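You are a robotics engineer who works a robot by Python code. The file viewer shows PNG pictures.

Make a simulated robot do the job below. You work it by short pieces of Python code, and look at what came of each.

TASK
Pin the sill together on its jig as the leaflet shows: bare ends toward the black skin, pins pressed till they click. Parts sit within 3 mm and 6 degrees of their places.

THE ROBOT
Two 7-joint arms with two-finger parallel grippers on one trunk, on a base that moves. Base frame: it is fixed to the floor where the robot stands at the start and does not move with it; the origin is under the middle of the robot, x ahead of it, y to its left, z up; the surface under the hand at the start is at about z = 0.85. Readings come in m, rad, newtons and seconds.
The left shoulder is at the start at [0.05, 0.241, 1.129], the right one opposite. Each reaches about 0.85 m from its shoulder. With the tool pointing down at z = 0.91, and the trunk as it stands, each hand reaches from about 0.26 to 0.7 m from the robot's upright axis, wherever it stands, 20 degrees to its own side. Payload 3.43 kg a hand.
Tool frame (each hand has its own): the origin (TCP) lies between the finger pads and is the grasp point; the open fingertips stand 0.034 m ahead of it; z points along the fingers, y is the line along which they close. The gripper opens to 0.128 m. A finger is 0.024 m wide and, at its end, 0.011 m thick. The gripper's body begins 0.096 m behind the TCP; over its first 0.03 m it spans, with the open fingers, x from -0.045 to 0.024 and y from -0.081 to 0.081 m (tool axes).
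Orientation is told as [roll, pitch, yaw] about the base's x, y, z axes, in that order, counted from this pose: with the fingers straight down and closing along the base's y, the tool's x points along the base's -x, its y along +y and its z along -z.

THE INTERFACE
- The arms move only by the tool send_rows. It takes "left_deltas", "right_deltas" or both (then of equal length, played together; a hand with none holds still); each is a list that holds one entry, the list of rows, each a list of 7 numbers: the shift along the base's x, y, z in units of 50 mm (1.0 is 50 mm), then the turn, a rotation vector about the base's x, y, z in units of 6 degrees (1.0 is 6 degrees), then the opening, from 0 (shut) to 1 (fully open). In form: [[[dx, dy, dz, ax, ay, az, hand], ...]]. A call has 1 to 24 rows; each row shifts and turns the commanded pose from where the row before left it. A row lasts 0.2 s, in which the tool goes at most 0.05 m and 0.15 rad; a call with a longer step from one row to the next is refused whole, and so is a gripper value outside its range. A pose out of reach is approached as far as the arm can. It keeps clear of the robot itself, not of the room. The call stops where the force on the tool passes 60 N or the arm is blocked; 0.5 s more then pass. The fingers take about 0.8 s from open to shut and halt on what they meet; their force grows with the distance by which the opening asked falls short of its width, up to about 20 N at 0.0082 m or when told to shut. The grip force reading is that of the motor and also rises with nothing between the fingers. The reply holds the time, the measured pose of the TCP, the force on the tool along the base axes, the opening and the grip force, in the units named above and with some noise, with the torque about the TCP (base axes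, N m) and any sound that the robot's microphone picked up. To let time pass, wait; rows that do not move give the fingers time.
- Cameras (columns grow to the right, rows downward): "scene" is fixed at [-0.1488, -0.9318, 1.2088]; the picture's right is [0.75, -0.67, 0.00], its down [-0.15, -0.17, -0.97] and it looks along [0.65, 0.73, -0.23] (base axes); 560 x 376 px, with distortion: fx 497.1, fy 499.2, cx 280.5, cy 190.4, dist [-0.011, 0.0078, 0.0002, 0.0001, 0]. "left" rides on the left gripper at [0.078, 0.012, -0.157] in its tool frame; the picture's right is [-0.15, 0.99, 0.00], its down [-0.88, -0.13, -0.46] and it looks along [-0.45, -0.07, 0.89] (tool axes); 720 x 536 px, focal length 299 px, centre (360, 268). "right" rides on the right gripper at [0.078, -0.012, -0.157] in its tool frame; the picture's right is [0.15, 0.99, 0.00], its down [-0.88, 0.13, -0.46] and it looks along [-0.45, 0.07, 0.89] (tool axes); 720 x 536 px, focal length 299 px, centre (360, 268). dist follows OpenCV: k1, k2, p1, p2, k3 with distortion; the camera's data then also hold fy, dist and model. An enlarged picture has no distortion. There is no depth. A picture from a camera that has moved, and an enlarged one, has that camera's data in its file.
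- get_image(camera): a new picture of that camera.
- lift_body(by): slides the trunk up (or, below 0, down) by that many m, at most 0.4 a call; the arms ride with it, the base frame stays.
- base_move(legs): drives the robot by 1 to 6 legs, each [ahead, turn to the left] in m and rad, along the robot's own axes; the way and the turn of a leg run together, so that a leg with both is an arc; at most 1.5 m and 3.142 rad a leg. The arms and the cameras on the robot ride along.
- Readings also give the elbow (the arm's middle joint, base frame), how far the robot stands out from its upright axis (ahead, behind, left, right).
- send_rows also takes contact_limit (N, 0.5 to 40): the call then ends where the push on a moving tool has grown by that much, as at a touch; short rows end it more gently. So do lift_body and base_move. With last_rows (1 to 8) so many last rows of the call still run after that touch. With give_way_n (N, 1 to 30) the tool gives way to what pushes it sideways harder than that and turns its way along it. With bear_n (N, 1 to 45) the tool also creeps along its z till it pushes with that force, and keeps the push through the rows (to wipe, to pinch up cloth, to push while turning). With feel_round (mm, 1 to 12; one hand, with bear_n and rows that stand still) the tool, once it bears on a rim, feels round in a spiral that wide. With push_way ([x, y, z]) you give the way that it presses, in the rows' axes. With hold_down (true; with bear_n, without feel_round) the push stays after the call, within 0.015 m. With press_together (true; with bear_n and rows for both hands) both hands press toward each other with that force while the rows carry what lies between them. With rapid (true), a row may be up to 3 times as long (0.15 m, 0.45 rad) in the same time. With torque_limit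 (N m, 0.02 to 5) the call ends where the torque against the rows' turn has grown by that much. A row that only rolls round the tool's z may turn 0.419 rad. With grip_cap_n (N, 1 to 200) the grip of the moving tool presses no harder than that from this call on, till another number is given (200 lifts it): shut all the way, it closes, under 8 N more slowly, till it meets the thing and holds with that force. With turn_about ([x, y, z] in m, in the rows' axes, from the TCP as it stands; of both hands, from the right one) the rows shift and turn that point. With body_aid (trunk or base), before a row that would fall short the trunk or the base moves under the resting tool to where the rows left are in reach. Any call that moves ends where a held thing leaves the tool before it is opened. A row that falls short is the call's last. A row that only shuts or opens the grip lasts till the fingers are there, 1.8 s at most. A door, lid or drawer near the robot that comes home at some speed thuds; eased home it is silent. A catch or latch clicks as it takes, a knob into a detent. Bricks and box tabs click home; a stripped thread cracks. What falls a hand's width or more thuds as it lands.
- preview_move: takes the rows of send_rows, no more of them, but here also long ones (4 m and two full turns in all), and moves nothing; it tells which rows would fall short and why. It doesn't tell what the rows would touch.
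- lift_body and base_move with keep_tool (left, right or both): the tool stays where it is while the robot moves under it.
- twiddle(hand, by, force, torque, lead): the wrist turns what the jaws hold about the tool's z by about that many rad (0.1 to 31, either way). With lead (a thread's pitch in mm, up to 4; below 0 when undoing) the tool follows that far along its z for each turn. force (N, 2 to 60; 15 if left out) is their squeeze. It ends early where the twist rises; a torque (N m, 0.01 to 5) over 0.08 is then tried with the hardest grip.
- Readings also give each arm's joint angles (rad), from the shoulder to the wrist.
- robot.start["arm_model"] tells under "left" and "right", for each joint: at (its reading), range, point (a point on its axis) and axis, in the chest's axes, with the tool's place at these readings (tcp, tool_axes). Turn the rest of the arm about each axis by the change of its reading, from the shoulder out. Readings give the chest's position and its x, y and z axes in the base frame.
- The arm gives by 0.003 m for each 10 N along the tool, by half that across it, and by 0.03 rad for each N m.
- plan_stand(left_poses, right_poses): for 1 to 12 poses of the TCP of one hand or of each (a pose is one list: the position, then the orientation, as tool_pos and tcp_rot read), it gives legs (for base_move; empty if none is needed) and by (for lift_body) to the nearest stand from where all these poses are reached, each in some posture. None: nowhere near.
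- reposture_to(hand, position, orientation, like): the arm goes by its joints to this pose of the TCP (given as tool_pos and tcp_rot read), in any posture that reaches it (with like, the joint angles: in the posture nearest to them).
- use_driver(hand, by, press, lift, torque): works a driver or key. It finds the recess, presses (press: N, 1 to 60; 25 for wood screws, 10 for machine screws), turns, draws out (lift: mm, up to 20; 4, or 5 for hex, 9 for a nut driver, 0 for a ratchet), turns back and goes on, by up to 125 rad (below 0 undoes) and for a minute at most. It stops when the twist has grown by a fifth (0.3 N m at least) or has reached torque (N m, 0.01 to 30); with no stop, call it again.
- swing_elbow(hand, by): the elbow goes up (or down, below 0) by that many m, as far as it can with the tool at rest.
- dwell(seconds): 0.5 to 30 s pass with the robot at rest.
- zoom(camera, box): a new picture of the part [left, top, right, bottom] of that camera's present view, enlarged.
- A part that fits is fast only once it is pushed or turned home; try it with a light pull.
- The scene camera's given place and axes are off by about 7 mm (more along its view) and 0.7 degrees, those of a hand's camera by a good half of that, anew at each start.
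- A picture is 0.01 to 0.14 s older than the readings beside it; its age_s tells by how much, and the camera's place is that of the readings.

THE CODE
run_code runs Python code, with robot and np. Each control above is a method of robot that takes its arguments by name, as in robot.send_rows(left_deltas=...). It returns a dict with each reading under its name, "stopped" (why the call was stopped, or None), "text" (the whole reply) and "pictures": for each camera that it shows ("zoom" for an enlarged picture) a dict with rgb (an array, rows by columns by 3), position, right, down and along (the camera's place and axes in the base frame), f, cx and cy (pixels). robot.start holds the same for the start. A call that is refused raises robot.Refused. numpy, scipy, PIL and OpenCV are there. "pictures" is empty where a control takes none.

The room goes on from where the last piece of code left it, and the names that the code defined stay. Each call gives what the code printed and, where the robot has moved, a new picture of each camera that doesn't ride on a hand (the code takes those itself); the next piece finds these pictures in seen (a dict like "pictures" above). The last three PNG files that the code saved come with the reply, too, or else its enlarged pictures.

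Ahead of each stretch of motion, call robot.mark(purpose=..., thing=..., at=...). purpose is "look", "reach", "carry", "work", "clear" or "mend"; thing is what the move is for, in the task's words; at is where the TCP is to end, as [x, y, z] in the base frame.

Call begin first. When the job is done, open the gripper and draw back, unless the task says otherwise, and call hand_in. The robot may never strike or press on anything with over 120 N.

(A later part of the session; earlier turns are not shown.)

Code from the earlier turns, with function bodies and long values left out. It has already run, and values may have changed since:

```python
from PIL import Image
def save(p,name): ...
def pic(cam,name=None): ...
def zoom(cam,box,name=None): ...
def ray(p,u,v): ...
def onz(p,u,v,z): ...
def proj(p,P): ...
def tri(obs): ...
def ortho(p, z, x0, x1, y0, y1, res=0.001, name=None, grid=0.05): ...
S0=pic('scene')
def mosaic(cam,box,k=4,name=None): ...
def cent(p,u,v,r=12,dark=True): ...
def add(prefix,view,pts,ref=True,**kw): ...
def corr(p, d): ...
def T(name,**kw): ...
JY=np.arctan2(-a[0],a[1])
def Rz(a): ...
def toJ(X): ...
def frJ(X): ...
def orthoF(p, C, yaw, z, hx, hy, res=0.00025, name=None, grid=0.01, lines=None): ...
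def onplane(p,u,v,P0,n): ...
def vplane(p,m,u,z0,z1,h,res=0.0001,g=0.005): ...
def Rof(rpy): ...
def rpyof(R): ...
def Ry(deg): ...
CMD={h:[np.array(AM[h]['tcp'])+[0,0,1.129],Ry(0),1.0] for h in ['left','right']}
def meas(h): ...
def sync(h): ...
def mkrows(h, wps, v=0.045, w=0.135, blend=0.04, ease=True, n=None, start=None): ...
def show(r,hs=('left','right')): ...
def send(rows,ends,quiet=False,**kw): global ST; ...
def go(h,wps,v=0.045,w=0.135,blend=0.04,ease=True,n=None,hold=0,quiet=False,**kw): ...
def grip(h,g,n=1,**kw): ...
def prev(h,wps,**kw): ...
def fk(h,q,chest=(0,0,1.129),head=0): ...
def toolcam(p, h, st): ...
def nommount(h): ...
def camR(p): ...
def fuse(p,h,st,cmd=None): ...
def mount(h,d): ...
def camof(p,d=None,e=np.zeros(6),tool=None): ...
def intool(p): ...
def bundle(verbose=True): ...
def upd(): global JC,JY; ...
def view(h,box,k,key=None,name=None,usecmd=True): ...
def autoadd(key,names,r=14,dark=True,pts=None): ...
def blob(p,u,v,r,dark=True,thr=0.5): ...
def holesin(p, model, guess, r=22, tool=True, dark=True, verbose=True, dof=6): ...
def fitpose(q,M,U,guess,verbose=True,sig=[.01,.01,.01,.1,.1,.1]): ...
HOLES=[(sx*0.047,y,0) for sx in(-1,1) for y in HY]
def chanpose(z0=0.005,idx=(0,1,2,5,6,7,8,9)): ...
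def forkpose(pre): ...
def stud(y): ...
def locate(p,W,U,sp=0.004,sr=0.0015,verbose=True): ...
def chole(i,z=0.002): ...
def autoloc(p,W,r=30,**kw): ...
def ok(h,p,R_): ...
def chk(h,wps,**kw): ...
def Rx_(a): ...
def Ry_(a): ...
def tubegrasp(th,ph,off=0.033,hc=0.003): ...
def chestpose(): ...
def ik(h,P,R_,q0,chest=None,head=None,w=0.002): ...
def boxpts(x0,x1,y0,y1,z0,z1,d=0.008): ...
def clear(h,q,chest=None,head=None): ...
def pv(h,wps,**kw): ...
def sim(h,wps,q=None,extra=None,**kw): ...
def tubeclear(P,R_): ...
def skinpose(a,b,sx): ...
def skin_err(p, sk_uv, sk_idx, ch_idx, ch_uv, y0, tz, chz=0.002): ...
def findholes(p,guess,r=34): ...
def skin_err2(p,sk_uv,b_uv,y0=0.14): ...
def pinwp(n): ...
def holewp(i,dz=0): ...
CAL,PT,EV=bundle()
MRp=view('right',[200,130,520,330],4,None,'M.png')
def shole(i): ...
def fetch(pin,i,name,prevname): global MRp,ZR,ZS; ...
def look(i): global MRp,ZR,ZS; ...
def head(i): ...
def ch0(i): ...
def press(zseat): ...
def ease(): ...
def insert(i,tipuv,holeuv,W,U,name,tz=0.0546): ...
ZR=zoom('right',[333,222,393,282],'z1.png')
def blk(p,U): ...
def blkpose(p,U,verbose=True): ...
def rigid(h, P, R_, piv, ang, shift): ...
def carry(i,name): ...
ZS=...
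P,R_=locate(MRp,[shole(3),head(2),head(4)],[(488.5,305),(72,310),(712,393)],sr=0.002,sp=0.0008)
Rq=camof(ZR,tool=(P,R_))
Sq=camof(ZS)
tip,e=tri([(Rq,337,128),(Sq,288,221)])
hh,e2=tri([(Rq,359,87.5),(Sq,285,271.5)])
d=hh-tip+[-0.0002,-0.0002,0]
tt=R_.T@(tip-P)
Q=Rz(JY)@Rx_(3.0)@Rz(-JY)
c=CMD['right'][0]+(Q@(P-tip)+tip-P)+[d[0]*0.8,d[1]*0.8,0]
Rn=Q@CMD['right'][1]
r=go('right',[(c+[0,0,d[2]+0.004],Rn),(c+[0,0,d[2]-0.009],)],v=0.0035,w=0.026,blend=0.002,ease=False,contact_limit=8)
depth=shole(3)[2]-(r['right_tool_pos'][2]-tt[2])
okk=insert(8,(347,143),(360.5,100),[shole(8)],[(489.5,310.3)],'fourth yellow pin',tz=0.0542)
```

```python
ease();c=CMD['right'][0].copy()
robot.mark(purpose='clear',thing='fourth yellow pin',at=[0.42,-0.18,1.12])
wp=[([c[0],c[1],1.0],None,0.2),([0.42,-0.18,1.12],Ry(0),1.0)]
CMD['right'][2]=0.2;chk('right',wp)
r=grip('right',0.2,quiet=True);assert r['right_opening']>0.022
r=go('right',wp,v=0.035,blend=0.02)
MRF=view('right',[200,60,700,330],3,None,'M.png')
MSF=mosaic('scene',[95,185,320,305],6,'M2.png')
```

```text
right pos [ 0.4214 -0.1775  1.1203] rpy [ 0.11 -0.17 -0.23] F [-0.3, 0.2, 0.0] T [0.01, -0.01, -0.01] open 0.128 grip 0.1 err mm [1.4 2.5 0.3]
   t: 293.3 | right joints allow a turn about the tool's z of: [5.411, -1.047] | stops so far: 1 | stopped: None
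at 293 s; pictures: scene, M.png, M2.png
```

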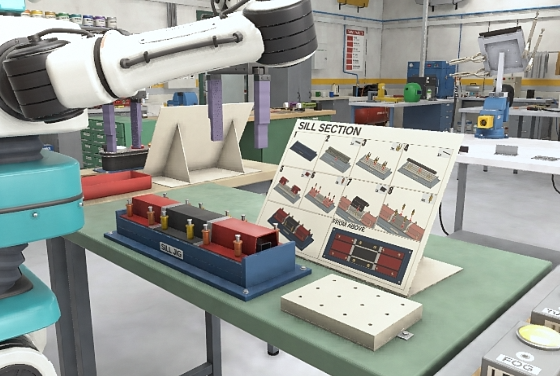

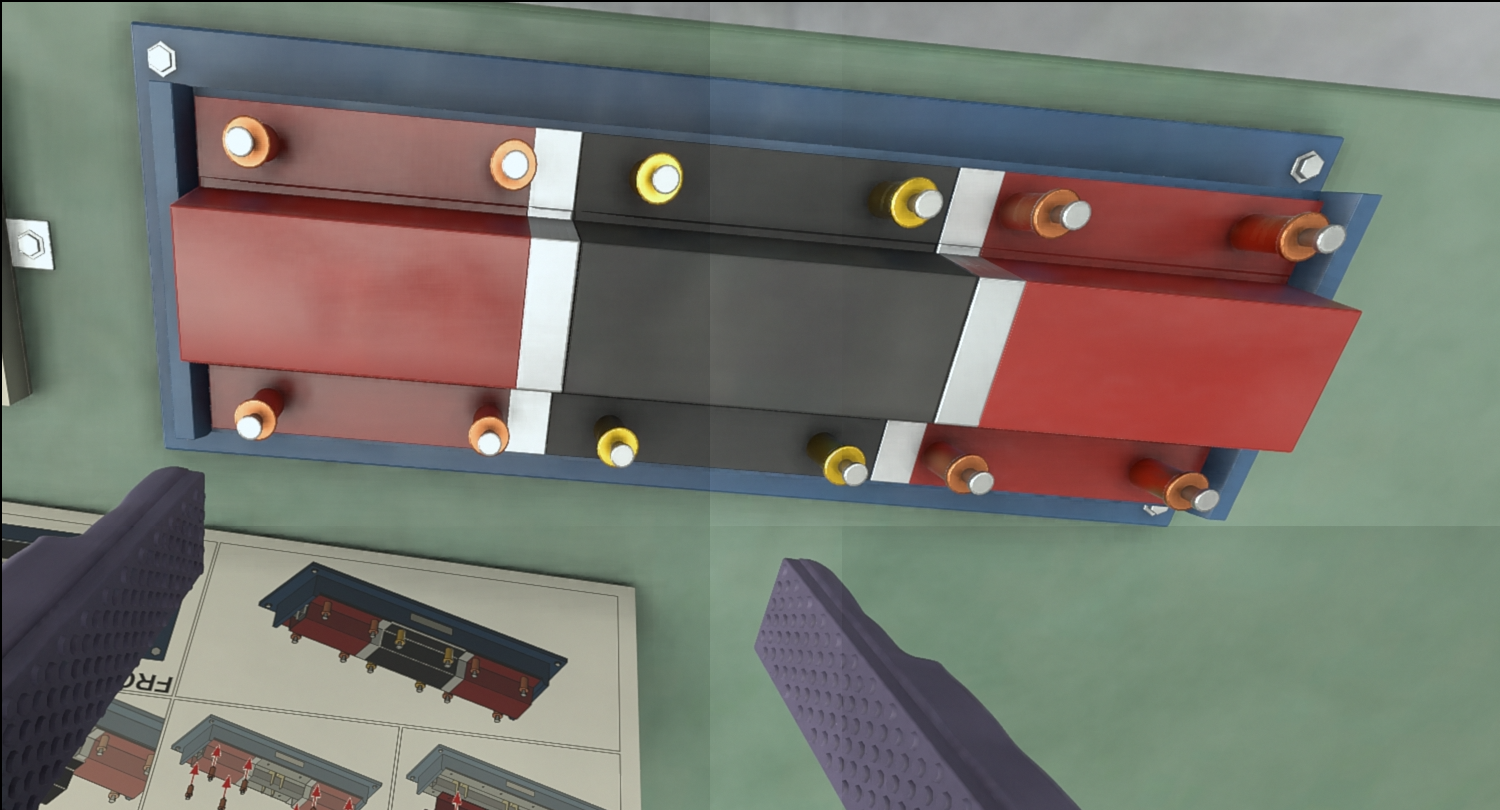

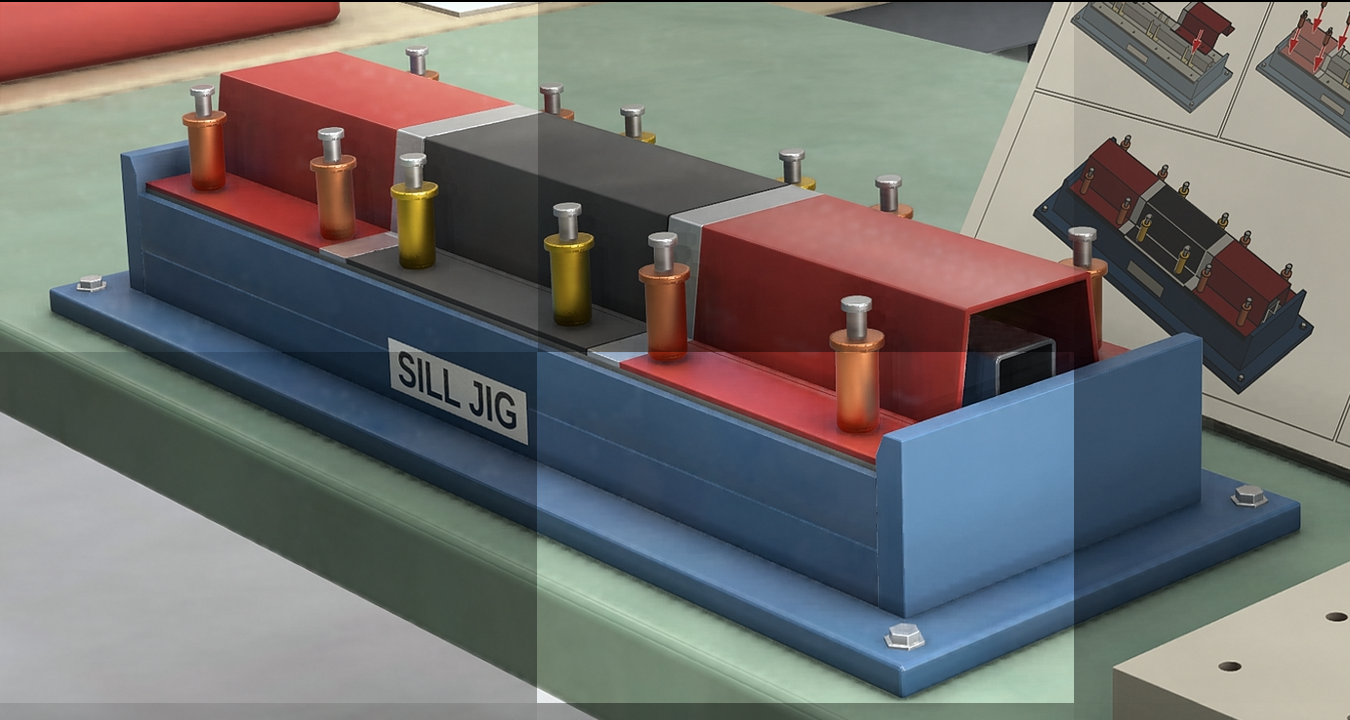

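```python
Pr,Rr=locate(MRF,[PT['jb0'],PT['jb2']],[(160,59),(1309,166)],sr=0.0015);Rq=camof(MRF,tool=(Pr,Rr));Sq=camof(MSF)
RH=[(238,141),(515,164),(665,178),(927,204),(1076,215),(1330,239),(248,427),(489,443),(622,455),(855,474),(981,483),(1206,499)]
SHD=[(857,301),(663,237),(567,207),(413,157),(331,132),(203,89),(1083,231),(889,179),(792,153),(632,108),(552,87),(417,49)]
for i in range(12):
    X,e=tri([(Rq,*RH[i]),(Sq,*SHD[i])]);print(i,np.round((toJ(X)-HOLES[i])*1000,1),np.abs(e).max())
for n,a,b in[('top near right',(171,207),(965,311)),('top near left',(1362,311),(220,73)),('joint right',(579,240),(669,216)),('joint left',(979,277),(426,139))]:print(n,np.round(toJ(tri([(Rq,*a),(Sq,*b)])[0])*1000,1))
print('tube end',toJ(onplane(Sq,995,358,frJ([-0.012,0,0]),Rz(JY)@[1,0,0]))*1000)
p=pic('scene');d=np.abs(p['rgb'].astype(int)-S0['rgb'].astype(int)).max(2)
Image.fromarray(np.clip(d*3,0,255).astype(np.uint8)).save('diff.png')
```

```text
2 pts; res [ 0.  -0.1  0.   0.1] e [ 0.9  0.9  1.   0.  -0.  -0.7] true-cmd [1.8 2.4 1.2] rpy [ 0.17 -0.22 -0.35]
0 [ 0.4  0.2 42.5] 0.7
1 [-0.1  0.9 43.1] 0.9
2 [-0.   1.  42.8] 0.6
3 [ 0.6  0.2 42.5] 0.3
4 [-0.   1.4 42.2] 0.8
5 [ 0.3  0.4 42.7] 1.2
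6 [ 0.6  0.3 43.5] 0.2
7 [-0.2  0.3 43.1] 0.7
8 [ 0.5  1.1 42.4] 0.6
9 [ 0.6  1.4 42.5] 0.2
10 [ 0.5  0.9 42. ] 0.7
11 [-0.3  0.  42.4] 0.7
top near right [ -25.3 -208.6   39.9]
top near left [-25.1 210.6  40.8]
joint right [-25.8 -69.7  40.5]
joint left [-24.8  71.1  40.1]
tube end [ -12.     -206.8416   21.7696]
at 293 s; pictures: diff.png
```

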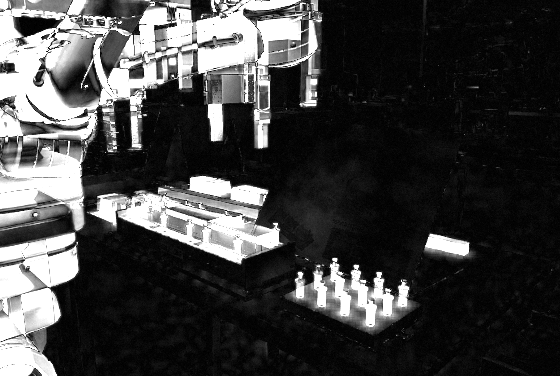

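Request:
hand_in()

```text
Handed in.
```

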